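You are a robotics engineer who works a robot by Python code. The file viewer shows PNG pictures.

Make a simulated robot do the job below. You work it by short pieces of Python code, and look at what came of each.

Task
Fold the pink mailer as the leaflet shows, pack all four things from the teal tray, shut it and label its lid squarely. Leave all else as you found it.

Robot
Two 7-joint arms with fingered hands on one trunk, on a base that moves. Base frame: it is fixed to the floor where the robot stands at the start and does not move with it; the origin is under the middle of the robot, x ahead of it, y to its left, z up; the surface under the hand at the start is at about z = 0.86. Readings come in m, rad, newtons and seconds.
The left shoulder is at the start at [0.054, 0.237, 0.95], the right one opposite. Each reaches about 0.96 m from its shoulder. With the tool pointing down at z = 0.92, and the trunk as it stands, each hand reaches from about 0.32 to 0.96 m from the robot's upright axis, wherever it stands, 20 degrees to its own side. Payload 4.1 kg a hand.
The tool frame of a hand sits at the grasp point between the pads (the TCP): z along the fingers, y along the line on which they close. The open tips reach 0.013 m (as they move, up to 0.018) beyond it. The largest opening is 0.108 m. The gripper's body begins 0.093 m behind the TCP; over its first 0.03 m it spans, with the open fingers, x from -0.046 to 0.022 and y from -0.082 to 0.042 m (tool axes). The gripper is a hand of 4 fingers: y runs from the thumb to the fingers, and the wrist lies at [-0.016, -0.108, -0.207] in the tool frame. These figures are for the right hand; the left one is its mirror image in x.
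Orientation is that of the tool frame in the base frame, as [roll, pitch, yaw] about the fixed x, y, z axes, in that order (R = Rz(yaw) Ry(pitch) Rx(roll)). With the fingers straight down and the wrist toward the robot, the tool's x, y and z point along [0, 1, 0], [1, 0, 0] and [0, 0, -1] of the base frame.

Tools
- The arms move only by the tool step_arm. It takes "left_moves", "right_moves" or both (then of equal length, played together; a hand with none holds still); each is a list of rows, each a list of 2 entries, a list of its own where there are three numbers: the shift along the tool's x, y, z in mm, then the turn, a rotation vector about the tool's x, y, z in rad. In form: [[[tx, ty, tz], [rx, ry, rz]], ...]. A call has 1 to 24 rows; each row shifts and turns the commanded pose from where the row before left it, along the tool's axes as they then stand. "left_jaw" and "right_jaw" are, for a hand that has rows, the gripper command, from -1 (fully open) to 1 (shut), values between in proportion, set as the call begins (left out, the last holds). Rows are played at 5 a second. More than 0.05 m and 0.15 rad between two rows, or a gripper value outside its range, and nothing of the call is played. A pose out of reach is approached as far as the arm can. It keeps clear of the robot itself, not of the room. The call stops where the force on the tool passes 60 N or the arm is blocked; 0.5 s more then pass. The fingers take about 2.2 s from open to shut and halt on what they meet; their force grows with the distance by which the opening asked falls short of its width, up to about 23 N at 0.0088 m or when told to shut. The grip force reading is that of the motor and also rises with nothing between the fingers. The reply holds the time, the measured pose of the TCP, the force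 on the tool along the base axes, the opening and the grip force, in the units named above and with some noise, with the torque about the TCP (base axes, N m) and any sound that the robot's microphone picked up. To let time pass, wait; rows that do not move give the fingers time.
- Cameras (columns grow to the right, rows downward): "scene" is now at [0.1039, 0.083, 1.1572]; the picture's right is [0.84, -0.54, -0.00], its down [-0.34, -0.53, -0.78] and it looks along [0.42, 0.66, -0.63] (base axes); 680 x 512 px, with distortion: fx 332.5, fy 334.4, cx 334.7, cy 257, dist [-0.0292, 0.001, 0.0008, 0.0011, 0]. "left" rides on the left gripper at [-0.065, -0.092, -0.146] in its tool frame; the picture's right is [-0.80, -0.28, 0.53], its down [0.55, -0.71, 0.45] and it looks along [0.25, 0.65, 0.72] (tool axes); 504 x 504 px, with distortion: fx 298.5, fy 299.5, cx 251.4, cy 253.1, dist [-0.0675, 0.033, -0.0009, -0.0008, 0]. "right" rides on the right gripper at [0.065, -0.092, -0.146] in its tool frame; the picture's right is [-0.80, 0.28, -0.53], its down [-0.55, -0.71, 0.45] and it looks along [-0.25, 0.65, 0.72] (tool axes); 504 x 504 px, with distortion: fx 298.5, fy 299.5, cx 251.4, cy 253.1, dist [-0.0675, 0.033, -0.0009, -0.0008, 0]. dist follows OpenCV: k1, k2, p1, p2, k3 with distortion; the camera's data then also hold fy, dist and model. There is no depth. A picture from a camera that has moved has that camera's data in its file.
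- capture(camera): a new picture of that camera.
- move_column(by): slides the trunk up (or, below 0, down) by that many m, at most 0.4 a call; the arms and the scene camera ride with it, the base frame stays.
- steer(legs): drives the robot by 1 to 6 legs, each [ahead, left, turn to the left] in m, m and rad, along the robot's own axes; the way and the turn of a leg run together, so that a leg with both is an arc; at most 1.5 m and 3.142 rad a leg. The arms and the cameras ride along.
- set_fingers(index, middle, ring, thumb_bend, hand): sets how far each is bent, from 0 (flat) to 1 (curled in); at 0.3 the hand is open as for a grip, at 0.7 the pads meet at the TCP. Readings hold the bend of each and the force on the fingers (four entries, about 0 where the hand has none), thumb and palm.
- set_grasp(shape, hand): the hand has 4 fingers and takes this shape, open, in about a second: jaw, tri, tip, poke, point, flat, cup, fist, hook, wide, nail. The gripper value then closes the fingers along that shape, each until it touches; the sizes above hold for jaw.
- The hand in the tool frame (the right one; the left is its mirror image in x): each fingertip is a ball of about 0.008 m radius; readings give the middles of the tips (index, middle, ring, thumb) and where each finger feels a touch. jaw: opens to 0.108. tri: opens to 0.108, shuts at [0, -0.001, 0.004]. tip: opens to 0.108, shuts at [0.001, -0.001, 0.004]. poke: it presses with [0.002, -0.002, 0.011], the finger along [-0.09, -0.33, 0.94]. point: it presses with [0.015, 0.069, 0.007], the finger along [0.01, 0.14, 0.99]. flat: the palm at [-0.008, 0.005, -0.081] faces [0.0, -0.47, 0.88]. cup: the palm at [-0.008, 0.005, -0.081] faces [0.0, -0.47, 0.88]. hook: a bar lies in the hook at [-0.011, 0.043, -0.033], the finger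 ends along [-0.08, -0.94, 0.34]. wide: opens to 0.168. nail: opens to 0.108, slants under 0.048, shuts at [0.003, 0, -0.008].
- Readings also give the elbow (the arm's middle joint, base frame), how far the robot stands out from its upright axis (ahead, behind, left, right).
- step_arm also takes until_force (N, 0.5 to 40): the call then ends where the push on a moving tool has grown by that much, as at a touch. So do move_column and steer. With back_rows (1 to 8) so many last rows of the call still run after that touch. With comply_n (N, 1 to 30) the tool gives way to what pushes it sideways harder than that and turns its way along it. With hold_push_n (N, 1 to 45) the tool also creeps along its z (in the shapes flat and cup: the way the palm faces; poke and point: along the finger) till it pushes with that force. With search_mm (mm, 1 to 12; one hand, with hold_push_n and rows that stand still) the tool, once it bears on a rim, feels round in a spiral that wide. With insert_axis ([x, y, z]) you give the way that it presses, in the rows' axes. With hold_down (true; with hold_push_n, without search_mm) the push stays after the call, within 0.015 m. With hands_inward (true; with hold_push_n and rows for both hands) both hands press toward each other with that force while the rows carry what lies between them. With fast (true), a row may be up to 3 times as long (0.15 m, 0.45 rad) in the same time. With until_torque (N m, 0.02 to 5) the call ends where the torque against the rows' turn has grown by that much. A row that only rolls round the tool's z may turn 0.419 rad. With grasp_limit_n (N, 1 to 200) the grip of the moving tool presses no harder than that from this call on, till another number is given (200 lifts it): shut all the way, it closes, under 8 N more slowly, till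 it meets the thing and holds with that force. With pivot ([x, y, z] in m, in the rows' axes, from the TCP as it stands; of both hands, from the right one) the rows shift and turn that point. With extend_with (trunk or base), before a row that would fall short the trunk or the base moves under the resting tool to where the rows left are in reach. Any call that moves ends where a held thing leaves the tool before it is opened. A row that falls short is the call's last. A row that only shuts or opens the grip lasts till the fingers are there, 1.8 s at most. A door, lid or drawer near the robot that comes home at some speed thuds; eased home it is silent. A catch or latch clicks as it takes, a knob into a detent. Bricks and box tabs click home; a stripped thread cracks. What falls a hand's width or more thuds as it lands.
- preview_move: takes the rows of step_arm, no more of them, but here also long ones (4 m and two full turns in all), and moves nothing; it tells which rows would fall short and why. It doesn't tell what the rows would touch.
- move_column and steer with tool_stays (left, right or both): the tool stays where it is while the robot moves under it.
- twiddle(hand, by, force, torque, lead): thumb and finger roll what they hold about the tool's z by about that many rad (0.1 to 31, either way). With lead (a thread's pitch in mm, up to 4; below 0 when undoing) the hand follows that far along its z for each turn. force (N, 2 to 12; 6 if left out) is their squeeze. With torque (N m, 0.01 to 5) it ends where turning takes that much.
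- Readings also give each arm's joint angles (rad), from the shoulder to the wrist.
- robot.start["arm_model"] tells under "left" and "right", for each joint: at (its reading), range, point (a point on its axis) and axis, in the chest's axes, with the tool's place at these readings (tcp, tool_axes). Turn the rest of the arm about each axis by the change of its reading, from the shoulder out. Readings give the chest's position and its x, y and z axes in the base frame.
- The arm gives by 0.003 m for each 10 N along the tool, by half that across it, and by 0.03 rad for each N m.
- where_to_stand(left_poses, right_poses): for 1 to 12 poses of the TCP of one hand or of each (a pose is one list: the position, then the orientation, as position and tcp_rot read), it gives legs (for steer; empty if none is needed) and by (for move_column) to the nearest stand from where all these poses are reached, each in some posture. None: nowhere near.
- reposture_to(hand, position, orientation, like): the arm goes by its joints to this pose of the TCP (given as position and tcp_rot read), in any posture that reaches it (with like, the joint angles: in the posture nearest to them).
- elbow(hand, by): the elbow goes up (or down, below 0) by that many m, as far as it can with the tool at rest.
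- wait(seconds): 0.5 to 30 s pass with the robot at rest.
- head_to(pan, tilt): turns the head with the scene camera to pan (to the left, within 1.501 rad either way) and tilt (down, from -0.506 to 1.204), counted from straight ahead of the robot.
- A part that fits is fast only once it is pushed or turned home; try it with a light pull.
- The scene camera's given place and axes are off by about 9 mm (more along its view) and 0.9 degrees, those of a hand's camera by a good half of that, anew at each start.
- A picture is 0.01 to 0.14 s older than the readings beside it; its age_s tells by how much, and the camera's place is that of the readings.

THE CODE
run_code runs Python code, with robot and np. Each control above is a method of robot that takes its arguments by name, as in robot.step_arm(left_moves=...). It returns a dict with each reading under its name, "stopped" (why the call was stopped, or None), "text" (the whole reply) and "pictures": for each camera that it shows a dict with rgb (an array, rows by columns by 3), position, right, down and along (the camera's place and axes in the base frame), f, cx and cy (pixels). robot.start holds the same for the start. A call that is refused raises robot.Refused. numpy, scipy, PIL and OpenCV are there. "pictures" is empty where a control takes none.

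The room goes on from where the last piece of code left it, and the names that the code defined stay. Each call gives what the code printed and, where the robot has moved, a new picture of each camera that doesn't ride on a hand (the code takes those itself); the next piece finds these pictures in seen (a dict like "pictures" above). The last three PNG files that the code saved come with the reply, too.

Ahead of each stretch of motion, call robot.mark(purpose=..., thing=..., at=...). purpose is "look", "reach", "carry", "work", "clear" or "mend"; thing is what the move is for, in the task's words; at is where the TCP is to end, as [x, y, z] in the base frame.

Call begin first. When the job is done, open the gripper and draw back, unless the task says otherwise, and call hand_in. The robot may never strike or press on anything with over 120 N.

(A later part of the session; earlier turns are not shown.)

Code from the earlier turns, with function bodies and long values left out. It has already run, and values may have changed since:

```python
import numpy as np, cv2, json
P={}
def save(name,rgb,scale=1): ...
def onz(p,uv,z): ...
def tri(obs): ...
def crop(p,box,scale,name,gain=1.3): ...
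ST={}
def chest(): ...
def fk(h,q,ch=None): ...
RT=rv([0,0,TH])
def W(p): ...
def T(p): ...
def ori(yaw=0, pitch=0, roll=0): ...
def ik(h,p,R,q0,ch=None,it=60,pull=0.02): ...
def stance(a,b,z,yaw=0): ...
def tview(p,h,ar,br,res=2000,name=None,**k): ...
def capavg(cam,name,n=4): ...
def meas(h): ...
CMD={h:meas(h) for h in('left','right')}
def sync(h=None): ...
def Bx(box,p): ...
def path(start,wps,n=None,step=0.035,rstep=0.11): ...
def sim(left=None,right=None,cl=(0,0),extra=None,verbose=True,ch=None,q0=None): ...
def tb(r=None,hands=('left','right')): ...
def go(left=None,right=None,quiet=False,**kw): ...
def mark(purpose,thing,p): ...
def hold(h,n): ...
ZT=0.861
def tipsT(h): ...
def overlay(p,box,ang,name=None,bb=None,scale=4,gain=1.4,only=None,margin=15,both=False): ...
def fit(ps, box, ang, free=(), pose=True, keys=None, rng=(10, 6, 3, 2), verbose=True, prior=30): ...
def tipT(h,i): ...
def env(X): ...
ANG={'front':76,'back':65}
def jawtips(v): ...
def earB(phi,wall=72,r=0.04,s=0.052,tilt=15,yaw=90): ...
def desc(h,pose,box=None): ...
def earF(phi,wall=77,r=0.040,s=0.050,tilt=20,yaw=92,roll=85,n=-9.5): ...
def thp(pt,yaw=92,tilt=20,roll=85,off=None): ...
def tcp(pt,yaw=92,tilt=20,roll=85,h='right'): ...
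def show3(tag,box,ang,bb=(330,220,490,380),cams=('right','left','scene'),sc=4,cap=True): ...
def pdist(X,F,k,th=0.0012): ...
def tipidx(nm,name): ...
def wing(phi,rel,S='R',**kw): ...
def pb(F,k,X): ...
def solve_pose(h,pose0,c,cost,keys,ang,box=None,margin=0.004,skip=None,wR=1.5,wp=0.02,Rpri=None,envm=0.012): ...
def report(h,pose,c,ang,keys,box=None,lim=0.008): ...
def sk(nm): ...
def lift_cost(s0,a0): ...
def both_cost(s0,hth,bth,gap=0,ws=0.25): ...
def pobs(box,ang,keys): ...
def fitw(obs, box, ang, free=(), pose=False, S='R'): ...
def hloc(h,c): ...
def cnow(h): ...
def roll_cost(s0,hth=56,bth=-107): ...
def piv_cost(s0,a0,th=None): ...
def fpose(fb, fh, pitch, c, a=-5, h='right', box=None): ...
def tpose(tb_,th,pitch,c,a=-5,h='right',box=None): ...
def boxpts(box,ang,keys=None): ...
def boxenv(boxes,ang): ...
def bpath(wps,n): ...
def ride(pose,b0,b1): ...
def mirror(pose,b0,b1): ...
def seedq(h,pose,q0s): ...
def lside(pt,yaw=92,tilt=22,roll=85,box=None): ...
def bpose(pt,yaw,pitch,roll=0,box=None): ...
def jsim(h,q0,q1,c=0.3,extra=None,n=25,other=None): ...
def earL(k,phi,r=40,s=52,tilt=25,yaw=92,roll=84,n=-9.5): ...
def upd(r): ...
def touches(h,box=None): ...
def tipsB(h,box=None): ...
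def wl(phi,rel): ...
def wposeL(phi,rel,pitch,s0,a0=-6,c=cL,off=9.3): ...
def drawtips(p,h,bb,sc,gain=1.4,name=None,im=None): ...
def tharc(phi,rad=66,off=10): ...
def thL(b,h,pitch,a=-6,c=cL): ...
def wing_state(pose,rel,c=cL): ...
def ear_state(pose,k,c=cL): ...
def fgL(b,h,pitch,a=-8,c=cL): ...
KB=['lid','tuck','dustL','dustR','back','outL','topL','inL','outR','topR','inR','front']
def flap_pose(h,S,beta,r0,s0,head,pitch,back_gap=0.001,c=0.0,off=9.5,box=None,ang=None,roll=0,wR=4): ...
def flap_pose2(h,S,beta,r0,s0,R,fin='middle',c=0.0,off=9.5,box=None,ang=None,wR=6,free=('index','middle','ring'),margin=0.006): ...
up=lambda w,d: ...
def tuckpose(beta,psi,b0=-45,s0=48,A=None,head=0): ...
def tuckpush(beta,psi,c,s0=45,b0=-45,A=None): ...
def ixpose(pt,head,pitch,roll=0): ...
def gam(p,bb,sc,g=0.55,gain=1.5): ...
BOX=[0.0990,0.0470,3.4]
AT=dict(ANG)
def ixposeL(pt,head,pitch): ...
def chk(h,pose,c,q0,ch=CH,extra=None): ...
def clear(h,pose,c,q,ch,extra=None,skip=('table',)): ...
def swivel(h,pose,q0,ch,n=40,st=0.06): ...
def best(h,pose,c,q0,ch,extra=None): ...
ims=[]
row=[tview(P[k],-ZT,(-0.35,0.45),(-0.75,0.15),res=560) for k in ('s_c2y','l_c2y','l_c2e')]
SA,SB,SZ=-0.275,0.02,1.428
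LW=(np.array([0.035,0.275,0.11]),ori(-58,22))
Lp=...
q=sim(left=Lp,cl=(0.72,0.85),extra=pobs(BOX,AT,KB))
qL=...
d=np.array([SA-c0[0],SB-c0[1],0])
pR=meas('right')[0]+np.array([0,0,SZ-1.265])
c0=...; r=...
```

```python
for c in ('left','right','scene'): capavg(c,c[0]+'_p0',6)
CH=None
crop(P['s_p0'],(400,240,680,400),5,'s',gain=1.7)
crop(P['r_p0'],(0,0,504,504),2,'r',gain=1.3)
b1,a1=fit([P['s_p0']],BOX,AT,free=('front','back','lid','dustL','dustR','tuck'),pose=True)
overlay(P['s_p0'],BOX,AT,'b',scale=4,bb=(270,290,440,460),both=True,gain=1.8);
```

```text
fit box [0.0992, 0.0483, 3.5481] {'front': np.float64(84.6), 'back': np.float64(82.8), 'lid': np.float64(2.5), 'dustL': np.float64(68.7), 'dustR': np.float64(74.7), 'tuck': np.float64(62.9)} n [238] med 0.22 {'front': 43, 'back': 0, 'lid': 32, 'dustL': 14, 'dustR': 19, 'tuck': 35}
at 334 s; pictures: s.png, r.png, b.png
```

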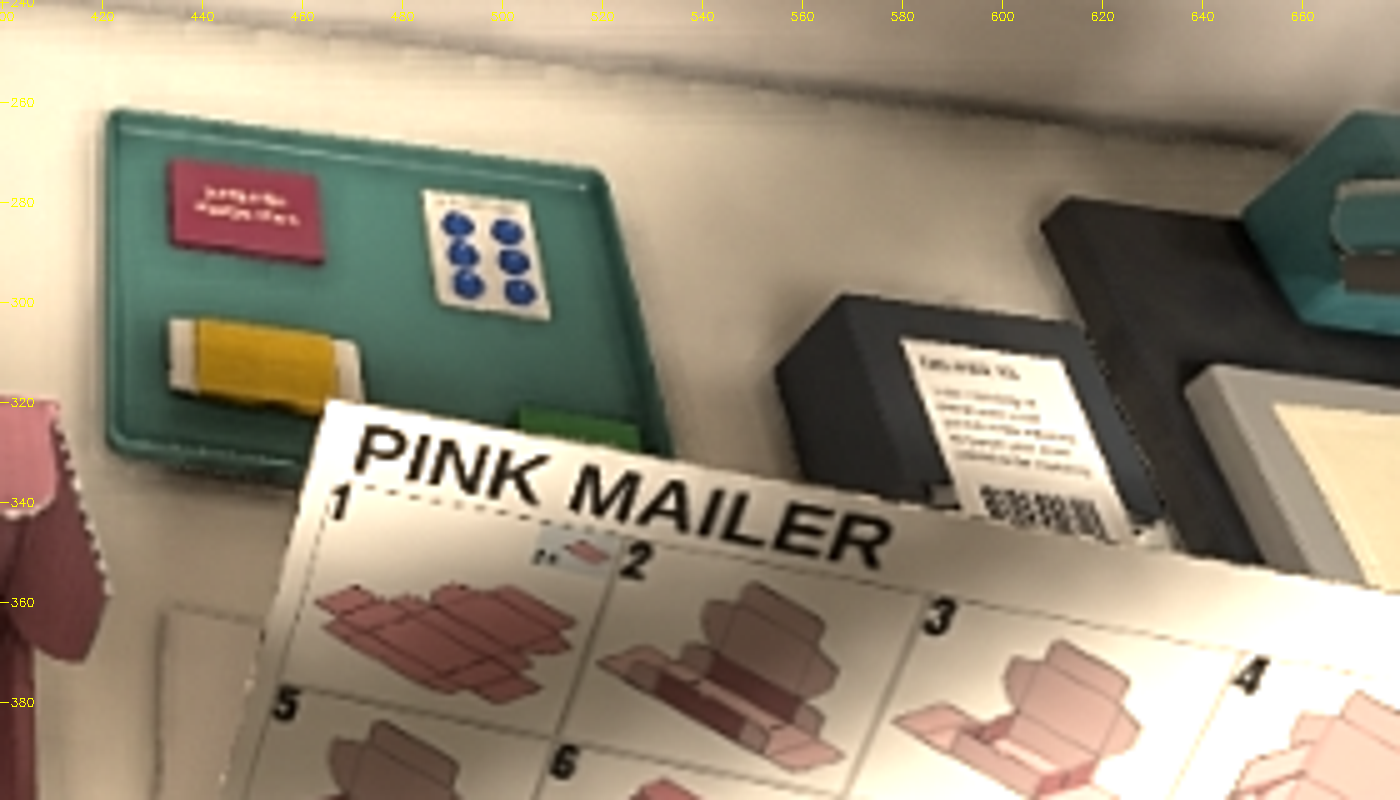

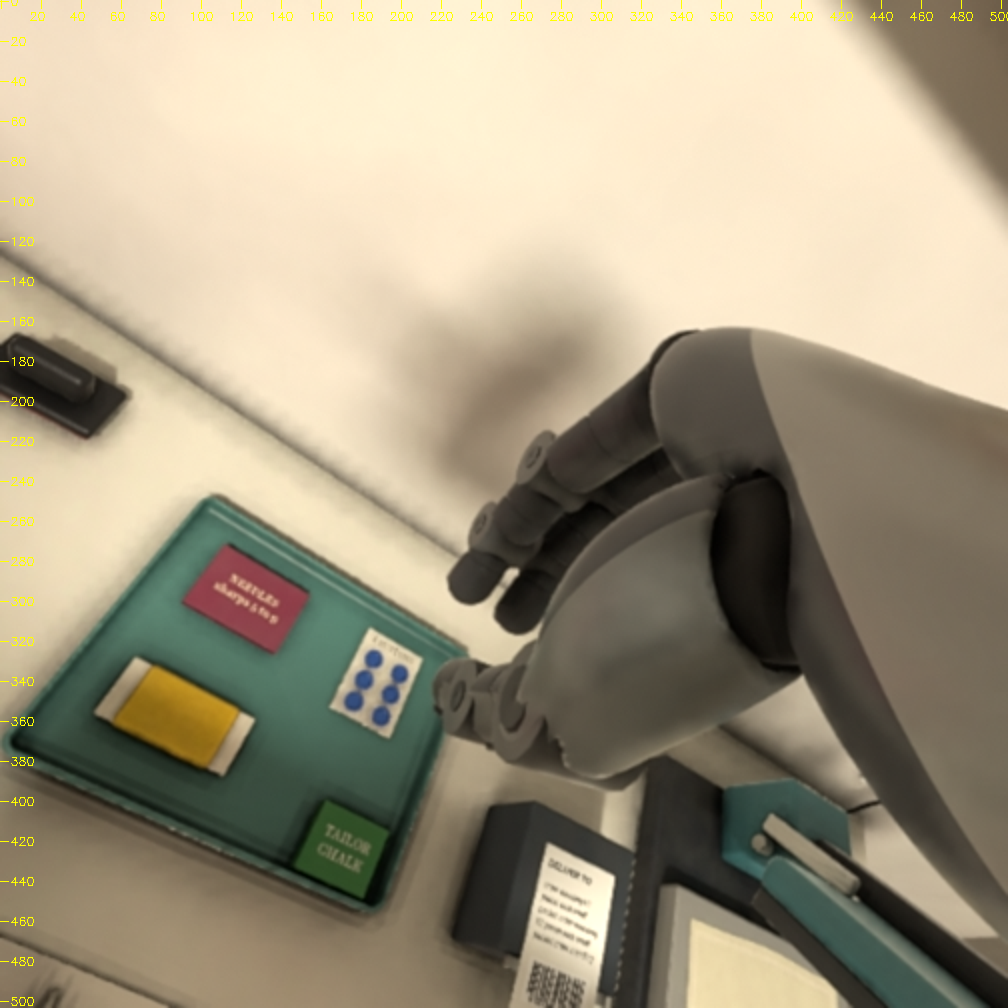

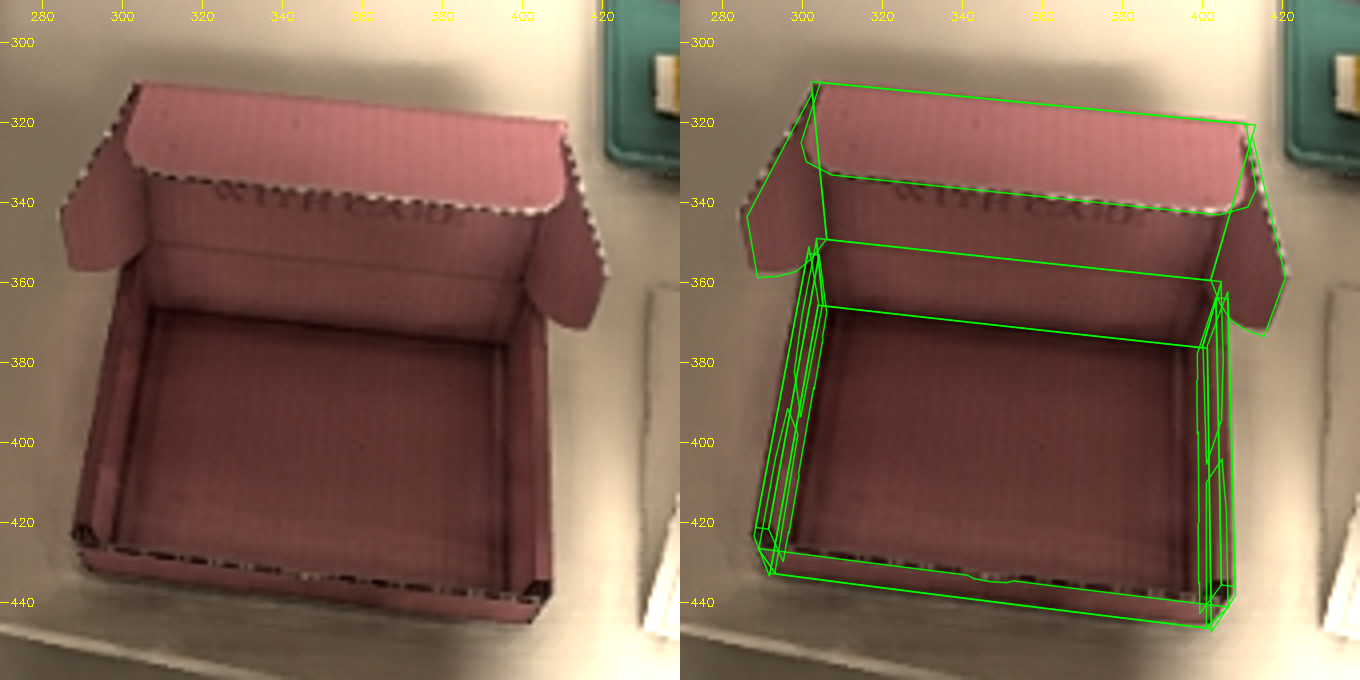

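```python
crop(P['r_p0'],(0,240,240,470),5,'a',gain=1.5)
crop(P['l_c2q'],(165,0,335,135),7,'b',gain=1.4)
crop(P['r_c2q'],(330,340,504,504),6,'c',gain=1.5)
```

```text
at 334 s; pictures: a.png, b.png, c.png
```

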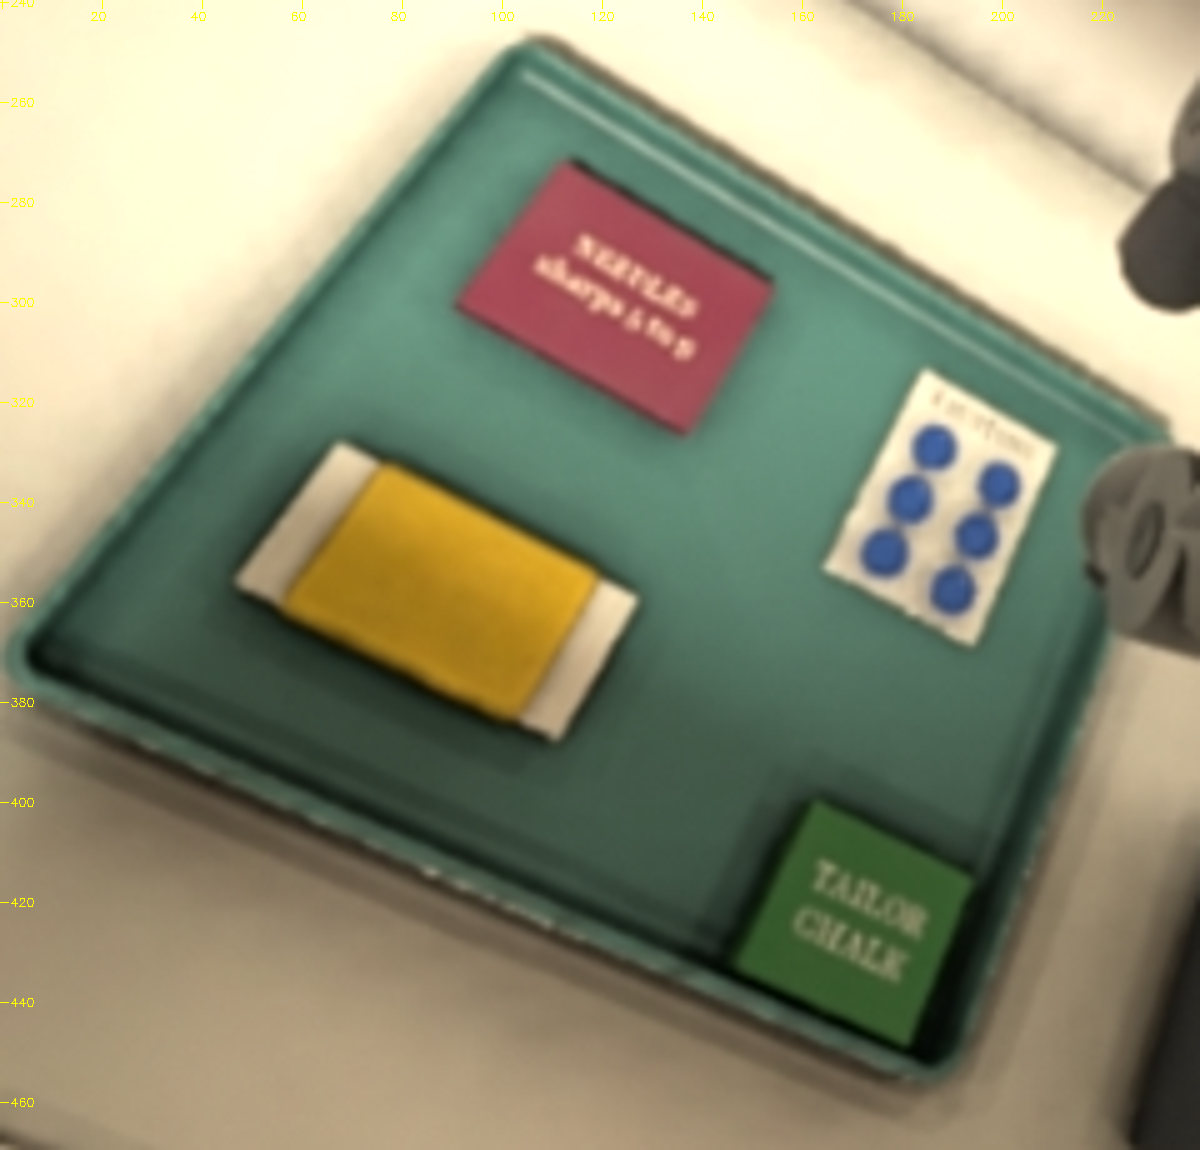

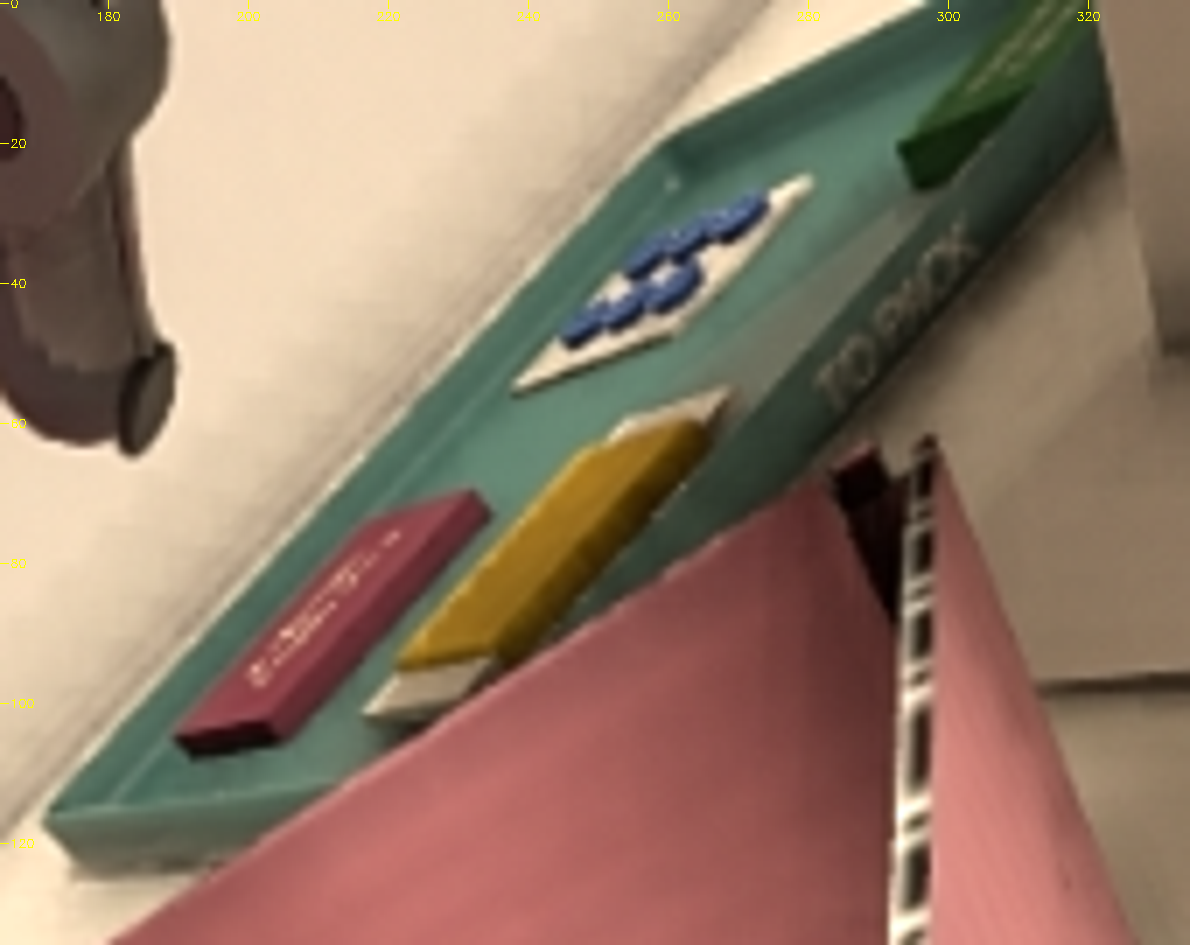

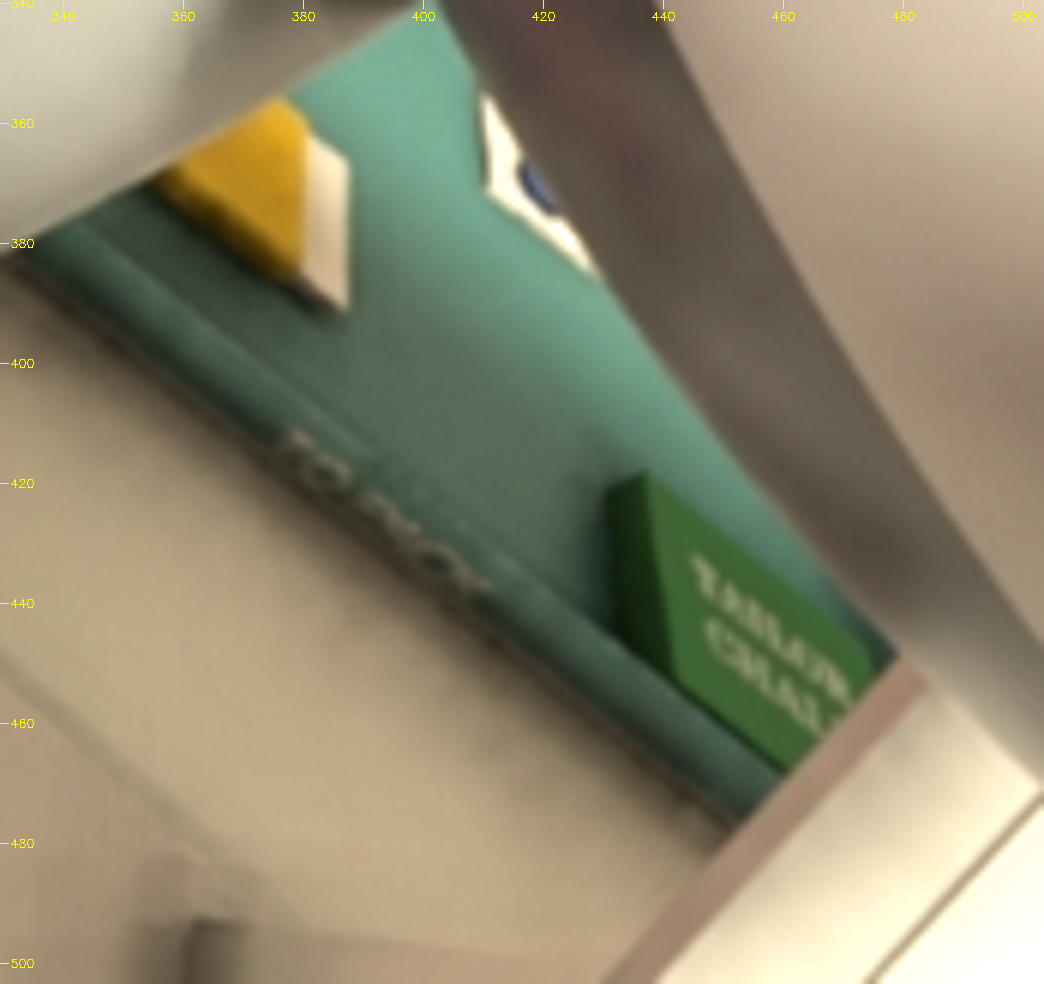

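```python
def cp(x,y,bb,sc): return (bb[0]+x/sc-0.5,bb[1]+y/sc-0.5)
ra=lambda x,y:(P['r_p0'],cp(x,y,(0,240),5)); lb=lambda x,y:(P['l_c2q'],cp(x,y,(165,0),7)); rc=lambda x,y:(P['r_c2q'],cp(x,y,(330,340),6)); sp=lambda x,y:(P['s_p0'],cp(x,y,(400,240),5))
pts={'needle FL':[ra(565,160),lb(175,736),sp(170,158)],'needle FR':[ra(776,290),lb(372,516),sp(318,176)],'needle NR':[ra(688,438),lb(470,489),sp(325,257)],'needle NL':[ra(454,303),lb(266,724),sp(170,238)],
'tape card FL':[ra(338,440),lb(362,713),sp(168,318)],'tape card FR':[ra(640,598),rc(350,160),sp(358,342)],'tape card NR':[ra(560,744),lb(730,385),rc(349,312)],'tape card NL':[ra(233,580),sp(168,388)],
'tape y FL':[ra(388,460),lb(397,663),sp(198,318)],'tape y FR':[ra(600,575),lb(580,452),sp(333,338)],
'card FL':[ra(924,367),lb(512,390),sp(421,189)],'card FR':[ra(1060,447),sp(529,200)],'card NR':[ra(974,648),lb(815,174),sp(552,322)],'card NL':[ra(821,568),lb(672,331),rc(488,192),sp(439,306)],
'chalk FL':[ra(815,797),lb(897,146),rc(646,470),sp(519,406)],'chalk FR':[ra(976,878),sp(640,424)],
'rim FL':[ra(522,40),lb(45,818),sp(110,112)],'rim FR':[ra(1165,428),lb(665,140),sp(603,170)],'rim NL':[ra(8,665),sp(108,445)]}
for k,o in pts.items():
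    X,res=tri(o); print(k,np.round(T(X)*1000,1),[r.tolist() for r in res])
for k,o,h in (('chalk NR',ra(905,1047),0.019),('chalk NL',ra(733,965),0.019),('chalk FL',ra(815,797),0.019),('chalk FR',ra(976,878),0.019),('rim near',ra(740,990),0.02),('rim near2',ra(880,1060),0.02),('rim right',ra(1005,905),0.02),('rim right2',ra(960,1030),0.02)):
    print(k,np.round(T(onz(o[0],o[1],ZT+h))*1000,1))
```

```text
needle FL [ 508.6 -145.2   10.3] [[-0.1, -0.3], [-0.3, 0.2], [0.4, 0.2]]
needle FR [ 507.8 -230.    11.5] [[0.1, -0.4], [-0.5, 0.1], [0.3, 0.5]]
needle NR [ 448.  -228.7   12.1] [[-0.2, -1.7], [0.4, -0.7], [0.2, 0.7]]
needle NL [ 448.2 -144.    10.5] [[-0.1, -1.0], [-0.3, -0.0], [0.4, 0.6]]
tape card FL [ 394.8 -141.9   10. ] [[-0.1, -0.2], [-0.5, 0.4], [0.4, 0.3]]
tape card FR [ 395.3 -242.2   12.2] [[-0.3, -0.6], [0.2, 0.1], [0.2, 0.2]]
tape card NR [ 350.1 -242.5   11. ] [[-0.6, -1.5], [1.3, -1.4], [-0.4, 0.0]]
tape card NL [ 350.4 -141.3    9.5] [[-0.5, -0.9], [0.5, 0.3]]
tape y FL [ 396.3 -157.2   11.4] [[0.2, -0.2], [-0.5, 0.2], [0.2, 0.3]]
tape y FR [ 395.7 -228.2   12.3] [[-0.1, -0.5], [0.4, -0.4], [-0.1, 0.1]]
card FL [ 514.4 -292.     5. ] [[-0.1, -0.3], [-0.4, 0.2], [0.5, 0.4]]
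card FR [ 511.6 -350.5   12. ] [[-0.5, -0.6], [0.5, 0.2]]
card NR [ 432.7 -352.8    4.8] [[-0.5, -0.4], [0.2, -0.1], [0.4, -0.0]]
card NL [ 431.8 -291.3    5.7] [[-0.2, -0.3], [0.2, -0.3], [-0.4, -0.2], [0.2, 0.1]]
chalk FL [ 366.4 -321.2   14.8] [[0.2, -0.5], [-0.4, -0.5], [-0.7, -0.1], [0.3, 0.5]]
chalk FR [ 364.4 -380.1   18.9] [[-0.2, -0.2], [0.2, 0.0]]
rim FL [ 535.6 -109.7   14.8] [[-0.3, 0.0], [-0.4, 0.5], [0.5, 0.0]]
rim FR [ 538.  -392.2   15.5] [[1.5, 1.5], [-1.3, 0.9], [-0.6, 0.3]]
rim NL [ 311.  -110.2    9.1] [[-0.5, -1.0], [0.5, 0.4]]
chalk NR [[ 314.  -378.8   19. ]]
chalk NL [[ 315.3 -318.9   19. ]]
chalk FL [[ 364.9 -320.1   19. ]]
chalk FR [[ 364.3 -380.5   19. ]]
rim near [[ 310.3 -323.7   20. ]]
rim near2 [[ 308.4 -372.4   20. ]]
rim right [[ 360.6 -392.9   20. ]]
rim right2 [[ 323.8 -393.4   20. ]]
at 334 s; pictures: none, as the robot has not moved
```

```python
CH=chest(); BOX=[0.0991,0.0478,3.5]; ANG.update(back=83.5,lid=2,dustL=69,dustR=75,tuck=70); AT=dict(ANG)
exb=pobs(BOX,AT,['lid','tuck','dustL','dustR'])
qR=np.array(ST['right_joint angles']); qL=np.array(ST['left_joint angles'])
def best2(h,pose,c,q0s,ch,extra=None):
    out=[]
    for q0 in q0s:
        for q in swivel(h,pose,np.array(q0),ch):
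            cl=clear(h,pose,c,q,ch,extra); k=min(cl,key=lambda k:cl[k][0]); out.append((cl[k][0],k,cl[k][1],q))
    if not out: return 'out of reach'
    o=max(out,key=lambda o:o[0]); return 'best %.0f %s/%s q %s elbow %s'%(o[0]*1000,o[1],o[2],np.round(o[3],2),np.round(T(fk(h,o[3],ch)[2][3]),2))
seeds=[qR,[1.3,0.5,-2.2,1.2,0.5,-0.3,2.0],[1.0,0.3,-1.2,1.2,0.3,-0.8,1.0]]
for name,p,hd,pt,ro in (('needles',(0.477,-0.187,0.016),0,1,0),('tape',(0.372,-0.192,0.016),0,0,0),('tape',(0.372,-0.192,0.016),0,-3,15),('tape',(0.372,-0.192,0.016),0,-3,-15),('tape',(0.372,-0.192,0.016),15,-3,0),('tape',(0.372,-0.192,0.016),90,0,0),('card',(0.472,-0.322,0.016),0,0,0),('card',(0.472,-0.322,0.016),45,0,0),('card',(0.472,-0.322,0.016),-45,0,0),('card',(0.472,-0.322,0.016),-90,0,0),('chalk drag',(0.33,-0.35,0.035),0,-25,0),('chalk',(0.43,-0.31,0.016),0,0,0)):
    print(name,hd,pt,ro,'R',best2('right',(np.array(p),ori(hd,pt,ro)),0.3,seeds,CH,exb))
for name,p,hd,pt,ro in (('tape',(0.372,-0.192,0.016),0,0,0),('tape',(0.372,-0.192,0.016),-15,0,0),('needles',(0.477,-0.187,0.016),0,1,0)):
    print(name,hd,pt,ro,'L',best2('left',(np.array(p),ori(hd,pt,ro)),0.3,[qL,[1.2,-0.1,-1.6,0.8,0.3,-0.8,1.0]],CH,exb))
```

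```text
needles 0 1 0 R best 65 leaflet/forearm q [ 1.31  0.51 -2.43  1.06  0.24 -0.31  2.42] elbow [ 0.17 -0.31  0.48]
tape 0 0 0 R best 2 leaflet/forearm q [ 1.35  0.65 -2.44  1.48  0.05 -0.59  2.56] elbow [ 0.16 -0.35  0.51]
tape 0 -3 15 R best 11 leaflet/forearm q [ 1.2   0.79 -2.23  1.33 -0.38 -0.28  2.87] elbow [ 0.13 -0.4   0.48]
tape 0 -3 -15 R best -3 leaflet/forearm q [ 1.38  0.55 -2.42  1.52  0.46 -0.8   2.15] elbow [ 0.18 -0.31  0.51]
tape 15 -3 0 R best 30 leaflet/forearm q [ 1.34  0.68 -2.44  1.37 -0.23 -0.34  2.58] elbow [ 0.16 -0.36  0.52]
tape 90 0 0 R best 67 leaflet/forearm q [ 1.24  0.6  -2.42  0.91  0.39  0.75  0.82] elbow [ 0.16 -0.34  0.47]
card 0 0 0 R best 71 leaflet/forearm q [ 1.19  0.71 -2.3   0.84 -0.44 -0.02  2.88] elbow [ 0.14 -0.38  0.47]
card 45 0 0 R best 74 leaflet/elbow q [ 1.09  0.56 -1.7   0.4   2.71 -0.68 -1.31] elbow [ 0.14 -0.33  0.42]
card -45 0 0 R best 63 leaflet/forearm q [ 1.31  0.54 -2.44  1.09  0.98 -0.64  2.38] elbow [ 0.17 -0.31  0.48]
card -90 0 0 R out of reach
chalk drag 0 -25 0 R best 32 leaflet/forearm q [ 1.4   0.85 -2.43  1.49  1.27 -0.26  1.26] elbow [ 0.14 -0.41  0.56]
chalk 0 0 0 R best 55 leaflet/forearm q [ 1.27  0.75 -2.45  1.1  -0.34 -0.22  2.86] elbow [ 0.14 -0.39  0.5 ]
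tape 0 0 0 L best -16 leaflet/forearm q [ 1.06 -0.34 -1.7   0.45  0.58 -0.86  1.59] elbow [0.06 0.06 0.36]
tape -15 0 0 L best -7 lid/forearm q [ 1.36 -0.25 -2.41  0.76  1.   -0.53  1.88] elbow [0.11 0.07 0.43]
needles 0 1 0 L out of reach
at 334 s; pictures: none, as the robot has not moved
```

```python
def track(h,poses,q0,c,extra=None,item=None,verbose=True,ch=None):
    ch=ch or chest(); q=np.array(q0,float); best={}; mm=(9,0); Q=[]
    for i,w in enumerate(poses):
        q,e,m=ik(h,W(w[0]),RT@w[1],q,ch,it=12,pull=0.01); Q.append(q)
        if e>0.002: m=-e
        if m<mm[0]: mm=(m,i)
        cl=clear(h,w,c,q,ch,extra,skip=())
        if item is not None:
            X=w[0]+item@w[1].T; E=env(X); E.pop('body'); E.pop('table')
            if extra: E.update(extra(X,i))
            for k,d in E.items(): cl['item:'+k]=(d.min(),'')
        for k,v in cl.items():
            if k not in best or v[0]<best[k][0]: best[k]=(v[0],i,v[1])
    if verbose: print('  n',len(poses),'margin %.2f@%d'%mm,'q',np.round(q,2),'elbow',np.round(T(fk(h,q,ch)[2][3]),2),'\n    ',' | '.join('%s %.0f@%d %s'%(k,v[0]*1000,v[1],v[2]) for k,v in best.items() if v[0]<0.06))
    return Q
GN=(np.array([0.4765,-0.184,0.0165]),ori(0,1.5))
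Rp=path(CMD['right'],[(np.array([0.45,-0.2,0.2]),ori(0,0)),up(GN,0.05),GN],n=14)
F=swivel('right',CMD['right'],qR,CH)
for q in F[::4]:
    print(np.round(q,2),'elbow',np.round(T(fk('right',q,CH)[2][3]),2)); track('right',Rp,q,0.3,exb)
```

```text
[ 2.09  1.19 -2.44  2.14  0.82 -0.64  1.76] elbow [ 0.05 -0.45  0.78]
  n 14 margin 0.19@0 q [ 1.08  0.61 -1.88  1.12  0.41 -0.52  1.76] elbow [ 0.14 -0.35  0.42] 
     table 4@13 thumb | leaflet 24@13 forearm
[ 1.99  1.24 -2.28  2.15  0.86 -0.73  1.66] elbow [ 0.04 -0.47  0.76]
  n 14 margin 0.33@0 q [ 1.06  0.61 -1.84  1.12  0.42 -0.53  1.72] elbow [ 0.13 -0.35  0.42] 
     table 4@13 thumb | leaflet 21@13 forearm
[ 1.87  1.28 -2.12  2.16  0.89 -0.81  1.59] elbow [ 0.04 -0.48  0.73]
  n 14 margin 0.39@0 q [ 1.04  0.61 -1.79  1.12  0.42 -0.55  1.67] elbow [ 0.13 -0.36  0.41] 
     table 4@13 thumb | leaflet 17@13 forearm
[ 1.74  1.31 -1.95  2.16  0.91 -0.89  1.52] elbow [ 0.04 -0.5   0.71]
  n 14 margin 0.39@0 q [ 1.01  0.61 -1.73  1.12  0.42 -0.57  1.62] elbow [ 0.12 -0.36  0.41] 
     table 4@13 thumb | leaflet 12@13 forearm
[ 1.61  1.33 -1.77  2.16  0.93 -0.97  1.46] elbow [ 0.04 -0.51  0.68]
  n 14 margin 0.39@0 q [ 0.98  0.61 -1.66  1.12  0.42 -0.59  1.55] elbow [ 0.12 -0.36  0.4 ] 
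     table 4@13 thumb | leaflet 5@13 elbow
[ 1.48  1.33 -1.6   2.16  0.93 -1.05  1.4 ] elbow [ 0.04 -0.51  0.65]
  n 14 margin 0.38@0 q [ 0.94  0.6  -1.58  1.12  0.42 -0.61  1.48] elbow [ 0.11 -0.36  0.39] 
     table 4@13 thumb | leaflet -4@13 elbow
[ 1.35  1.31 -1.42  2.16  0.93 -1.13  1.35] elbow [ 0.04 -0.52  0.63]
  n 14 margin 0.39@0 q [ 0.9   0.6  -1.49  1.12  0.41 -0.64  1.41] elbow [ 0.11 -0.36  0.38] 
     table 4@13 thumb | leaflet -14@13 elbow
[ 1.21  1.28 -1.25  2.16  0.93 -1.21  1.29] elbow [ 0.04 -0.52  0.6 ]
  n 14 margin 0.39@0 q [ 0.86  0.58 -1.4   1.11  0.4  -0.67  1.32] elbow [ 0.1  -0.36  0.36] 
     table 4@13 thumb | leaflet -24@13 elbow
[ 1.09  1.24 -1.08  2.15  0.92 -1.29  1.24] elbow [ 0.04 -0.52  0.56]
  n 14 margin 0.39@0 q [ 0.82  0.56 -1.3   1.11  0.39 -0.7   1.24] elbow [ 0.09 -0.35  0.35] 
     table 4@13 thumb | leaflet -33@13 elbow
[ 0.98  1.18 -0.91  2.15  0.89 -1.39  1.17] elbow [ 0.04 -0.52  0.53]
  n 14 margin 0.40@0 q [ 0.77  0.53 -1.19  1.1   0.37 -0.72  1.16] elbow [ 0.08 -0.35  0.34] 
     table 4@13 thumb | leaflet -38@13 forearm
[ 0.88  1.09 -0.76  2.14  0.86 -1.49  1.1 ] elbow [ 0.04 -0.51  0.49]
  n 14 margin 0.41@0 q [ 0.74  0.5  -1.09  1.09  0.34 -0.75  1.07] elbow [ 0.07 -0.34  0.32] 
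     table 4@13 thumb | leaflet -39@13 forearm
[ 0.8   0.99 -0.62  2.13  0.81 -1.59  1.01] elbow [ 0.04 -0.49  0.45]
  n 14 margin 0.42@0 q [ 0.7   0.47 -1.    1.09  0.32 -0.77  1.  ] elbow [ 0.06 -0.33  0.31] 
     table 4@13 thumb | leaflet -43@12 forearm
[ 0.74  0.88 -0.49  2.12  0.74 -1.7   0.92] elbow [ 0.05 -0.47  0.41]
  n 14 margin 0.35@0 q [ 0.67  0.43 -0.9   1.08  0.29 -0.79  0.92] elbow [ 0.06 -0.33  0.3 ] 
     table 4@13 thumb | leaflet -42@12 forearm
[ 0.7   0.75 -0.38  2.1   0.66 -1.8   0.81] elbow [ 0.05 -0.44  0.38]
  n 14 margin 0.26@0 q [ 0.64  0.39 -0.8   1.07  0.25 -0.81  0.83] elbow [ 0.05 -0.31  0.29] 
     table 4@13 thumb | leaflet -42@12 forearm
[ 0.68  0.62 -0.28  2.08  0.57 -1.88  0.69] elbow [ 0.06 -0.4   0.35]
  n 14 margin 0.18@0 q [ 0.61  0.34 -0.69  1.06  0.21 -0.83  0.75] elbow [ 0.04 -0.3   0.28] 
     table 4@13 thumb | leaflet -41@13 forearm
at 334 s; pictures: none, as the robot has not moved
```

```python
HV=up(GN,0.085)
Rp=path(CMD['right'],[(np.array([0.44,-0.205,0.24]),ori(0,1)),HV],n=10)
Q=track('right',Rp,qR,0.33,exb)
mark('reach','needles box in the teal tray',GN[0])
r=go(right=Rp,right_jaw=1-2*0.072/0.108,grasp_limit_n=10)
q=np.array(ST['right_joint angles']); print(np.round(T(ST['right_elbow']),3),{k:(round(v[0]*1000),str(v[1])) for k,v in clear('right',meas('right'),0.33,q,chest(),exb).items() if v[0]<0.1})
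for qq in swivel('right',CMD['right'],q,chest())[::3]:
    if qq[2]<-1.5: print(np.round(qq,2),'elbow',np.round(T(fk('right',qq,chest())[2][3]),3)); track('right',path(HV,[GN],n=5),qq,0.33,exb)
capavg('right','r_p1'); crop(P['r_p1'],(0,0,504,504),2,'r',gain=1.3); print(ST['right_fingertips'])
```

```text
n 10 margin 0.39@0 q [ 1.04  0.75 -1.55  1.38  0.51 -0.77  1.44] elbow [ 0.12 -0.4   0.44] 
     leaflet 50@9 forearm
t 337.2 stopped None ["right joints allow a turn about the tool's z of: [1.745, -0.698]"]
   right [ 475.8 -183.9  102.8] err [-0.7  0.1  1.3] [-0.1 -0.   0.1] F [-0.4 -0.2  0.5] M [0.05 0.01 0.01] gap 0.0727 ff [0.1, 0.1, 0.0, 0.1, 0.0, 0.1] q [1.05, 0.76, -1.57, 1.4, 0.51, -0.76, 1.47]
[ 0.117 -0.399  0.449] {'leaflet': (51, 'forearm'), 'wall': (99, 'ring')}
[ 1.49  0.63 -2.44  1.33  0.32 -0.39  2.35] elbow [ 0.178 -0.323  0.563]
  n 5 margin 0.17@0 q [ 1.22  0.56 -2.21  1.09  0.34 -0.4   2.13] elbow [ 0.16 -0.33  0.46] 
     table 4@4 thumb | leaflet 47@4 forearm
[ 1.45  0.66 -2.35  1.34  0.38 -0.43  2.22] elbow [ 0.174 -0.335  0.554]
  n 5 margin 0.26@0 q [ 1.19  0.58 -2.15  1.09  0.36 -0.42  2.05] elbow [ 0.15 -0.33  0.45] 
     table 4@4 thumb | leaflet 43@4 forearm
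[ 1.41  0.68 -2.25  1.36  0.42 -0.47  2.1 ] elbow [ 0.168 -0.348  0.543]
  n 5 margin 0.35@0 q [ 1.16  0.59 -2.07  1.1   0.38 -0.45  1.96] elbow [ 0.15 -0.34  0.45] 
     table 4@4 thumb | leaflet 38@4 forearm
[ 1.36  0.71 -2.15  1.36  0.46 -0.52  1.97] elbow [ 0.162 -0.359  0.529]
  n 5 margin 0.45@0 q [ 1.13  0.6  -2.    1.1   0.4  -0.47  1.87] elbow [ 0.14 -0.34  0.44] 
     table 4@4 thumb | leaflet 32@4 forearm
[ 1.3   0.73 -2.04  1.37  0.49 -0.57  1.86] elbow [ 0.154 -0.37   0.515]
  n 5 margin 0.55@0 q [ 1.09  0.61 -1.91  1.11  0.41 -0.5   1.79] elbow [ 0.14 -0.35  0.43] 
     table 4@4 thumb | leaflet 26@4 forearm
[ 1.24  0.75 -1.92  1.38  0.51 -0.61  1.75] elbow [ 0.146 -0.38   0.498]
  n 5 margin 0.66@0 q [ 1.05  0.61 -1.83  1.11  0.42 -0.53  1.7 ] elbow [ 0.13 -0.35  0.42] 
     table 4@4 thumb | leaflet 19@4 forearm
[ 1.17  0.75 -1.8   1.38  0.52 -0.66  1.64] elbow [ 0.138 -0.387  0.48 ]
  n 5 margin 0.78@0 q [ 1.01  0.61 -1.73  1.11  0.42 -0.56  1.61] elbow [ 0.12 -0.35  0.41] 
     table 4@4 thumb | leaflet 12@4 forearm
[ 1.11  0.75 -1.68  1.38  0.52 -0.71  1.54] elbow [ 0.128 -0.393  0.461]
  n 5 margin 0.90@0 q [ 0.97  0.61 -1.64  1.11  0.42 -0.59  1.53] elbow [ 0.12 -0.36  0.39] 
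     table 4@4 thumb | leaflet 2@4 elbow
[ 1.04  0.75 -1.55  1.38  0.51 -0.76  1.44] elbow [ 0.119 -0.396  0.441]
  n 5 margin 1.00@4 q [ 0.92  0.6  -1.53  1.11  0.42 -0.62  1.44] elbow [ 0.11 -0.36  0.38] 
     table 4@4 thumb | leaflet -9@4 elbow
[[0.0091, 0.0442, 0.0037], [-0.0102, 0.0431, 0.0034], [-0.0274, 0.0439, -0.0002], [-0.0048, -0.0444, 0.0037]]
at 337 s; pictures: scene, r.png
```

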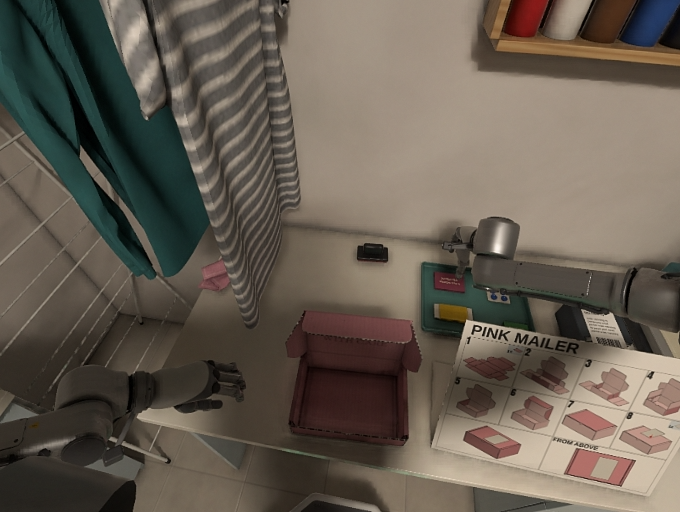

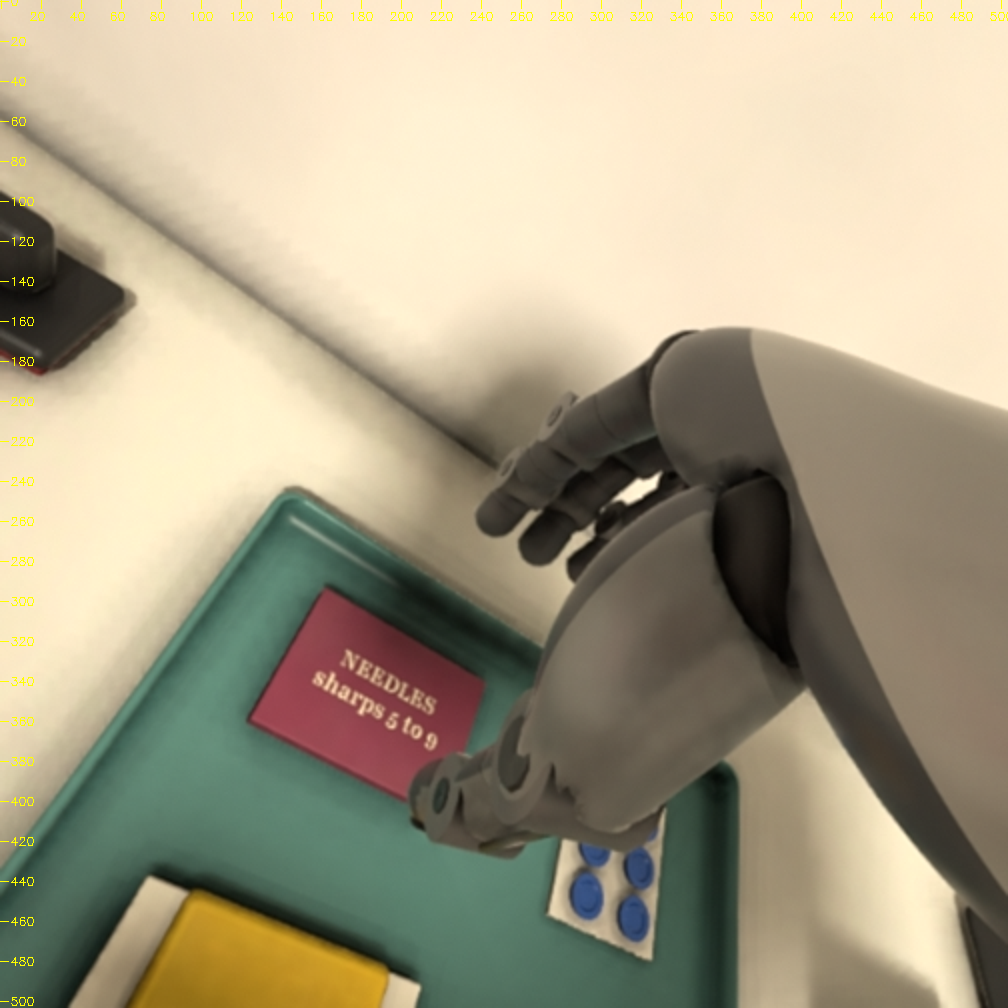

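```python
for uv in ((162.5,293),(241.5,340),(124,359.5)): print(np.round(T(onz(P['r_p1'],uv,ZT+0.0115))*1000,1))
for uv in ((190,273.5),(250,311)): print('rim',np.round(T(onz(P['r_p1'],uv,ZT+0.016))*1000,1))
r=robot.elbow(hand='right',by=0.105); upd(r); tb(r,('right',)); print(np.round(T(ST['right_elbow']),3))
GN=(np.array([0.4775,-0.184,0.0155]),ori(0,0))
Q=track('right',path(CMD['right'],[GN],n=5),ST['right_joint angles'],0.33,exb)
```

```text
[[ 508.7 -147.5   11.5]]
[[ 509.2 -231.4   11.5]]
[[ 447.6 -147.7   11.5]]
rim [[ 537.3 -159.5   16. ]]
rim [[ 538.1 -228.3   16. ]]
t 338.7 stopped None []
   right [ 476.  -183.5  102.5] err [-0.5  0.5  1. ] [ 0.1  0.  -0. ] F [-0.8 -0.3 -0.9] M [0.02 0.   0.  ] gap 0.0727 ff [0.1, 0.0, 0.1, 0.0, 0.0, 0.0] q [1.44, 0.67, -2.32, 1.36, 0.37, -0.45, 2.2]
[ 0.168 -0.341  0.553]
  n 5 margin 0.28@0 q [ 1.2   0.56 -2.16  1.08  0.43 -0.4   2.  ] elbow [ 0.16 -0.33  0.46] 
     table 3@4 index | leaflet 47@4 forearm
at 339 s; pictures: scene
```

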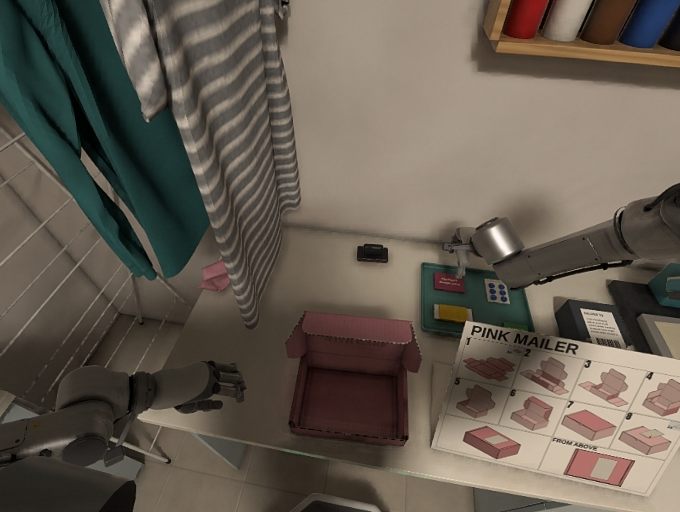

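```python
def rc_():
    q=np.array(ST['right_joint angles']); return {k:(round(v[0]*1000),str(v[1])) for k,v in clear('right',meas('right'),0.33,q,chest(),exb).items() if v[0]<0.07}
GN=(np.array([0.4775,-0.187,0.0155]),ori(0,0))
r=go(right=path(CMD['right'],[up(GN,0.014)],n=4),quiet=True); print(rc_())
if not r['stopped']:
    r=go(right=path(CMD['right'],[up(GN,-0.003)],n=5),until_force=2.5); print(rc_(),np.round(tipsT('right')*1000,1),ST.get('right_touch'))
capavg('right','r_p2'); crop(P['r_p2'],(0,0,504,504),2,'r',gain=1.3);
```

```text
{'leaflet': (55, 'forearm')}
t 341.6 stopped stopped in row 5 (right hand): the force on the tool changed by as much as was asked; the commanded pose now lies on the row's line, as far along as the tool got ["right joints allow a turn about the tool's z of: [1.222, -0.873]", "stopped in row 5 (right hand): the force on the tool changed by as much as was asked; the commanded pose now lies on the row's line, as far along as the tool got"]
   right [ 475.5 -187.9   15.7] err [-2.  -0.9  3.2] [ 0.2 -0.1  0.1] F [-0.3  0.2  0.7] M [-0.01 -0.07  0.03] gap 0.0727 ff [0.1, 1.5, 0.0, 0.0, 0.0, 0.0] q [1.22, 0.58, -2.18, 1.1, 0.4, -0.39, 2.05]
{'leaflet': (47, 'forearm')} [[ 519.7 -178.8   12.1]
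 [ 518.6 -198.1   12.3]
 [ 519.4 -215.3   15.9]
 [ 431.1 -192.8   11.9]] [None, [-0.0131, 0.0431, 0.0122], None, None]
at 342 s; pictures: scene, r.png
```

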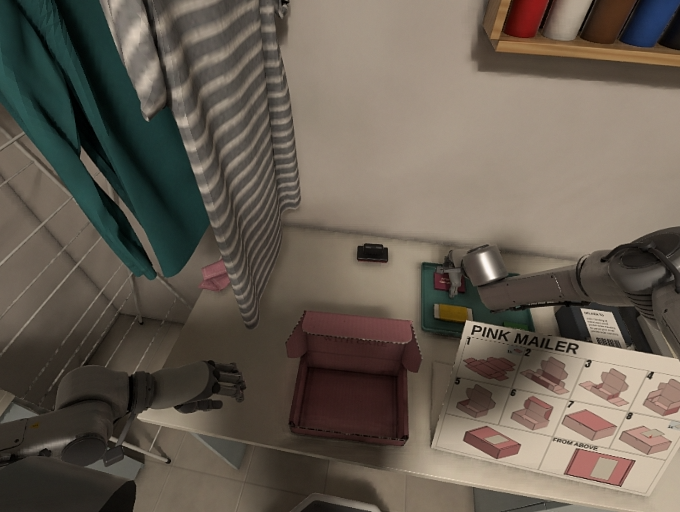

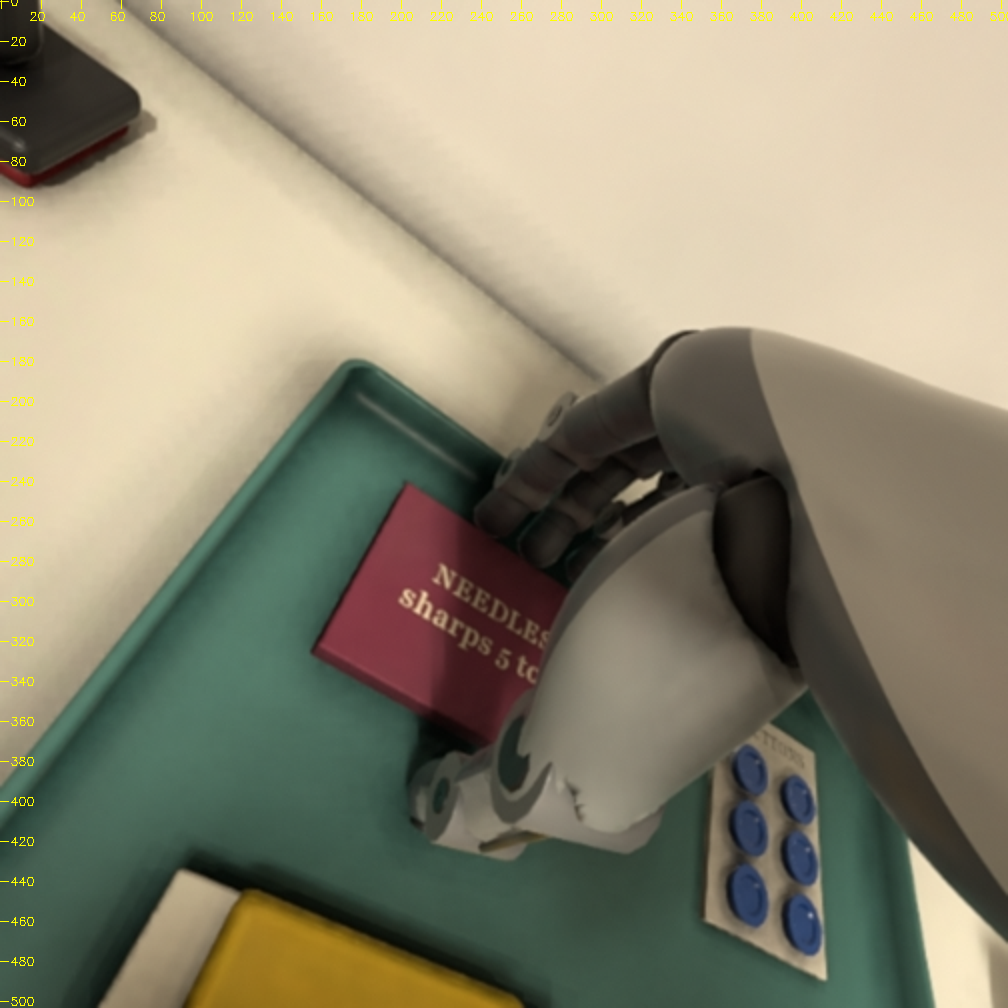

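```python
r=go(right=hold('right',3),right_jaw=1,grasp_limit_n=8,hold_push_n=2)
print(np.round(tipsT('right')*1000,1),ST.get('right_touch'),ST['right_grasp_force'])
if ST['right_finger_gap']>0.045 and not r['stopped']:
    mark('carry','needles box',Bx(BOX,np.array([-0.003,0.048,0.016])))
    r=go(right=[up(CMD['right'],d) for d in (0.006,0.014,0.026,0.04)])
    print(np.round(tipsT('right')*1000,1),ST.get('right_touch'),ST['right_grasp_force'])
capavg('right','r_p3'); crop(P['r_p3'],(0,0,504,504),2,'r',gain=1.3);
```

```text
t 343.7 stopped None ["right joints allow a turn about the tool's z of: [1.222, -0.873]"]
   right [ 475.8 -188.2   16. ] err [ 0.3 -0.2  0.3] [ 0.  -0.1 -0. ] F [-0.4 -0.7  3. ] M [-0.02 -0.08 -0.01] gap 0.054 ff [5.2, 2.8, 1.3, 0.0, 7.7, 0.0] q [1.21, 0.58, -2.18, 1.09, 0.39, -0.39, 2.05]
[[ 509.6 -178.9   10.9]
 [ 509.6 -198.3   12. ]
 [ 508.9 -216.4   15.8]
 [ 437.8 -192.5   13.6]] [[0.0098, 0.0303, 0.0071], [-0.0096, 0.028, 0.0044], [-0.0281, 0.0281, 0.0042], [-0.004, -0.0328, 0.004]] 8.3
t 345.0 stopped None ["right joints allow a turn about the tool's z of: [1.396, -1.222]"]
   right [ 474.8 -188.6   56.9] err [-1.  -0.4  0.9] [-0.   0.1  0. ] F [-0.5 -1.  -0.7] M [0.01 0.04 0.04] gap 0.0534 ff [3.9, 2.6, 0.8, 0.0, 7.5, 0.0] q [1.3, 0.65, -2.19, 1.24, 0.43, -0.44, 2.02]
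[[ 508.6 -179.4   51.8]
 [ 509.1 -197.4   52.8]
 [ 507.9 -216.9   56.7]
 [ 438.  -192.4   53.6]] [[0.0089, 0.028, 0.005], [-0.0094, 0.0282, 0.0052], [-0.0276, 0.0282, 0.005], [-0.0038, -0.0308, 0.0049]] 7.8
at 345 s; pictures: scene, r.png
```

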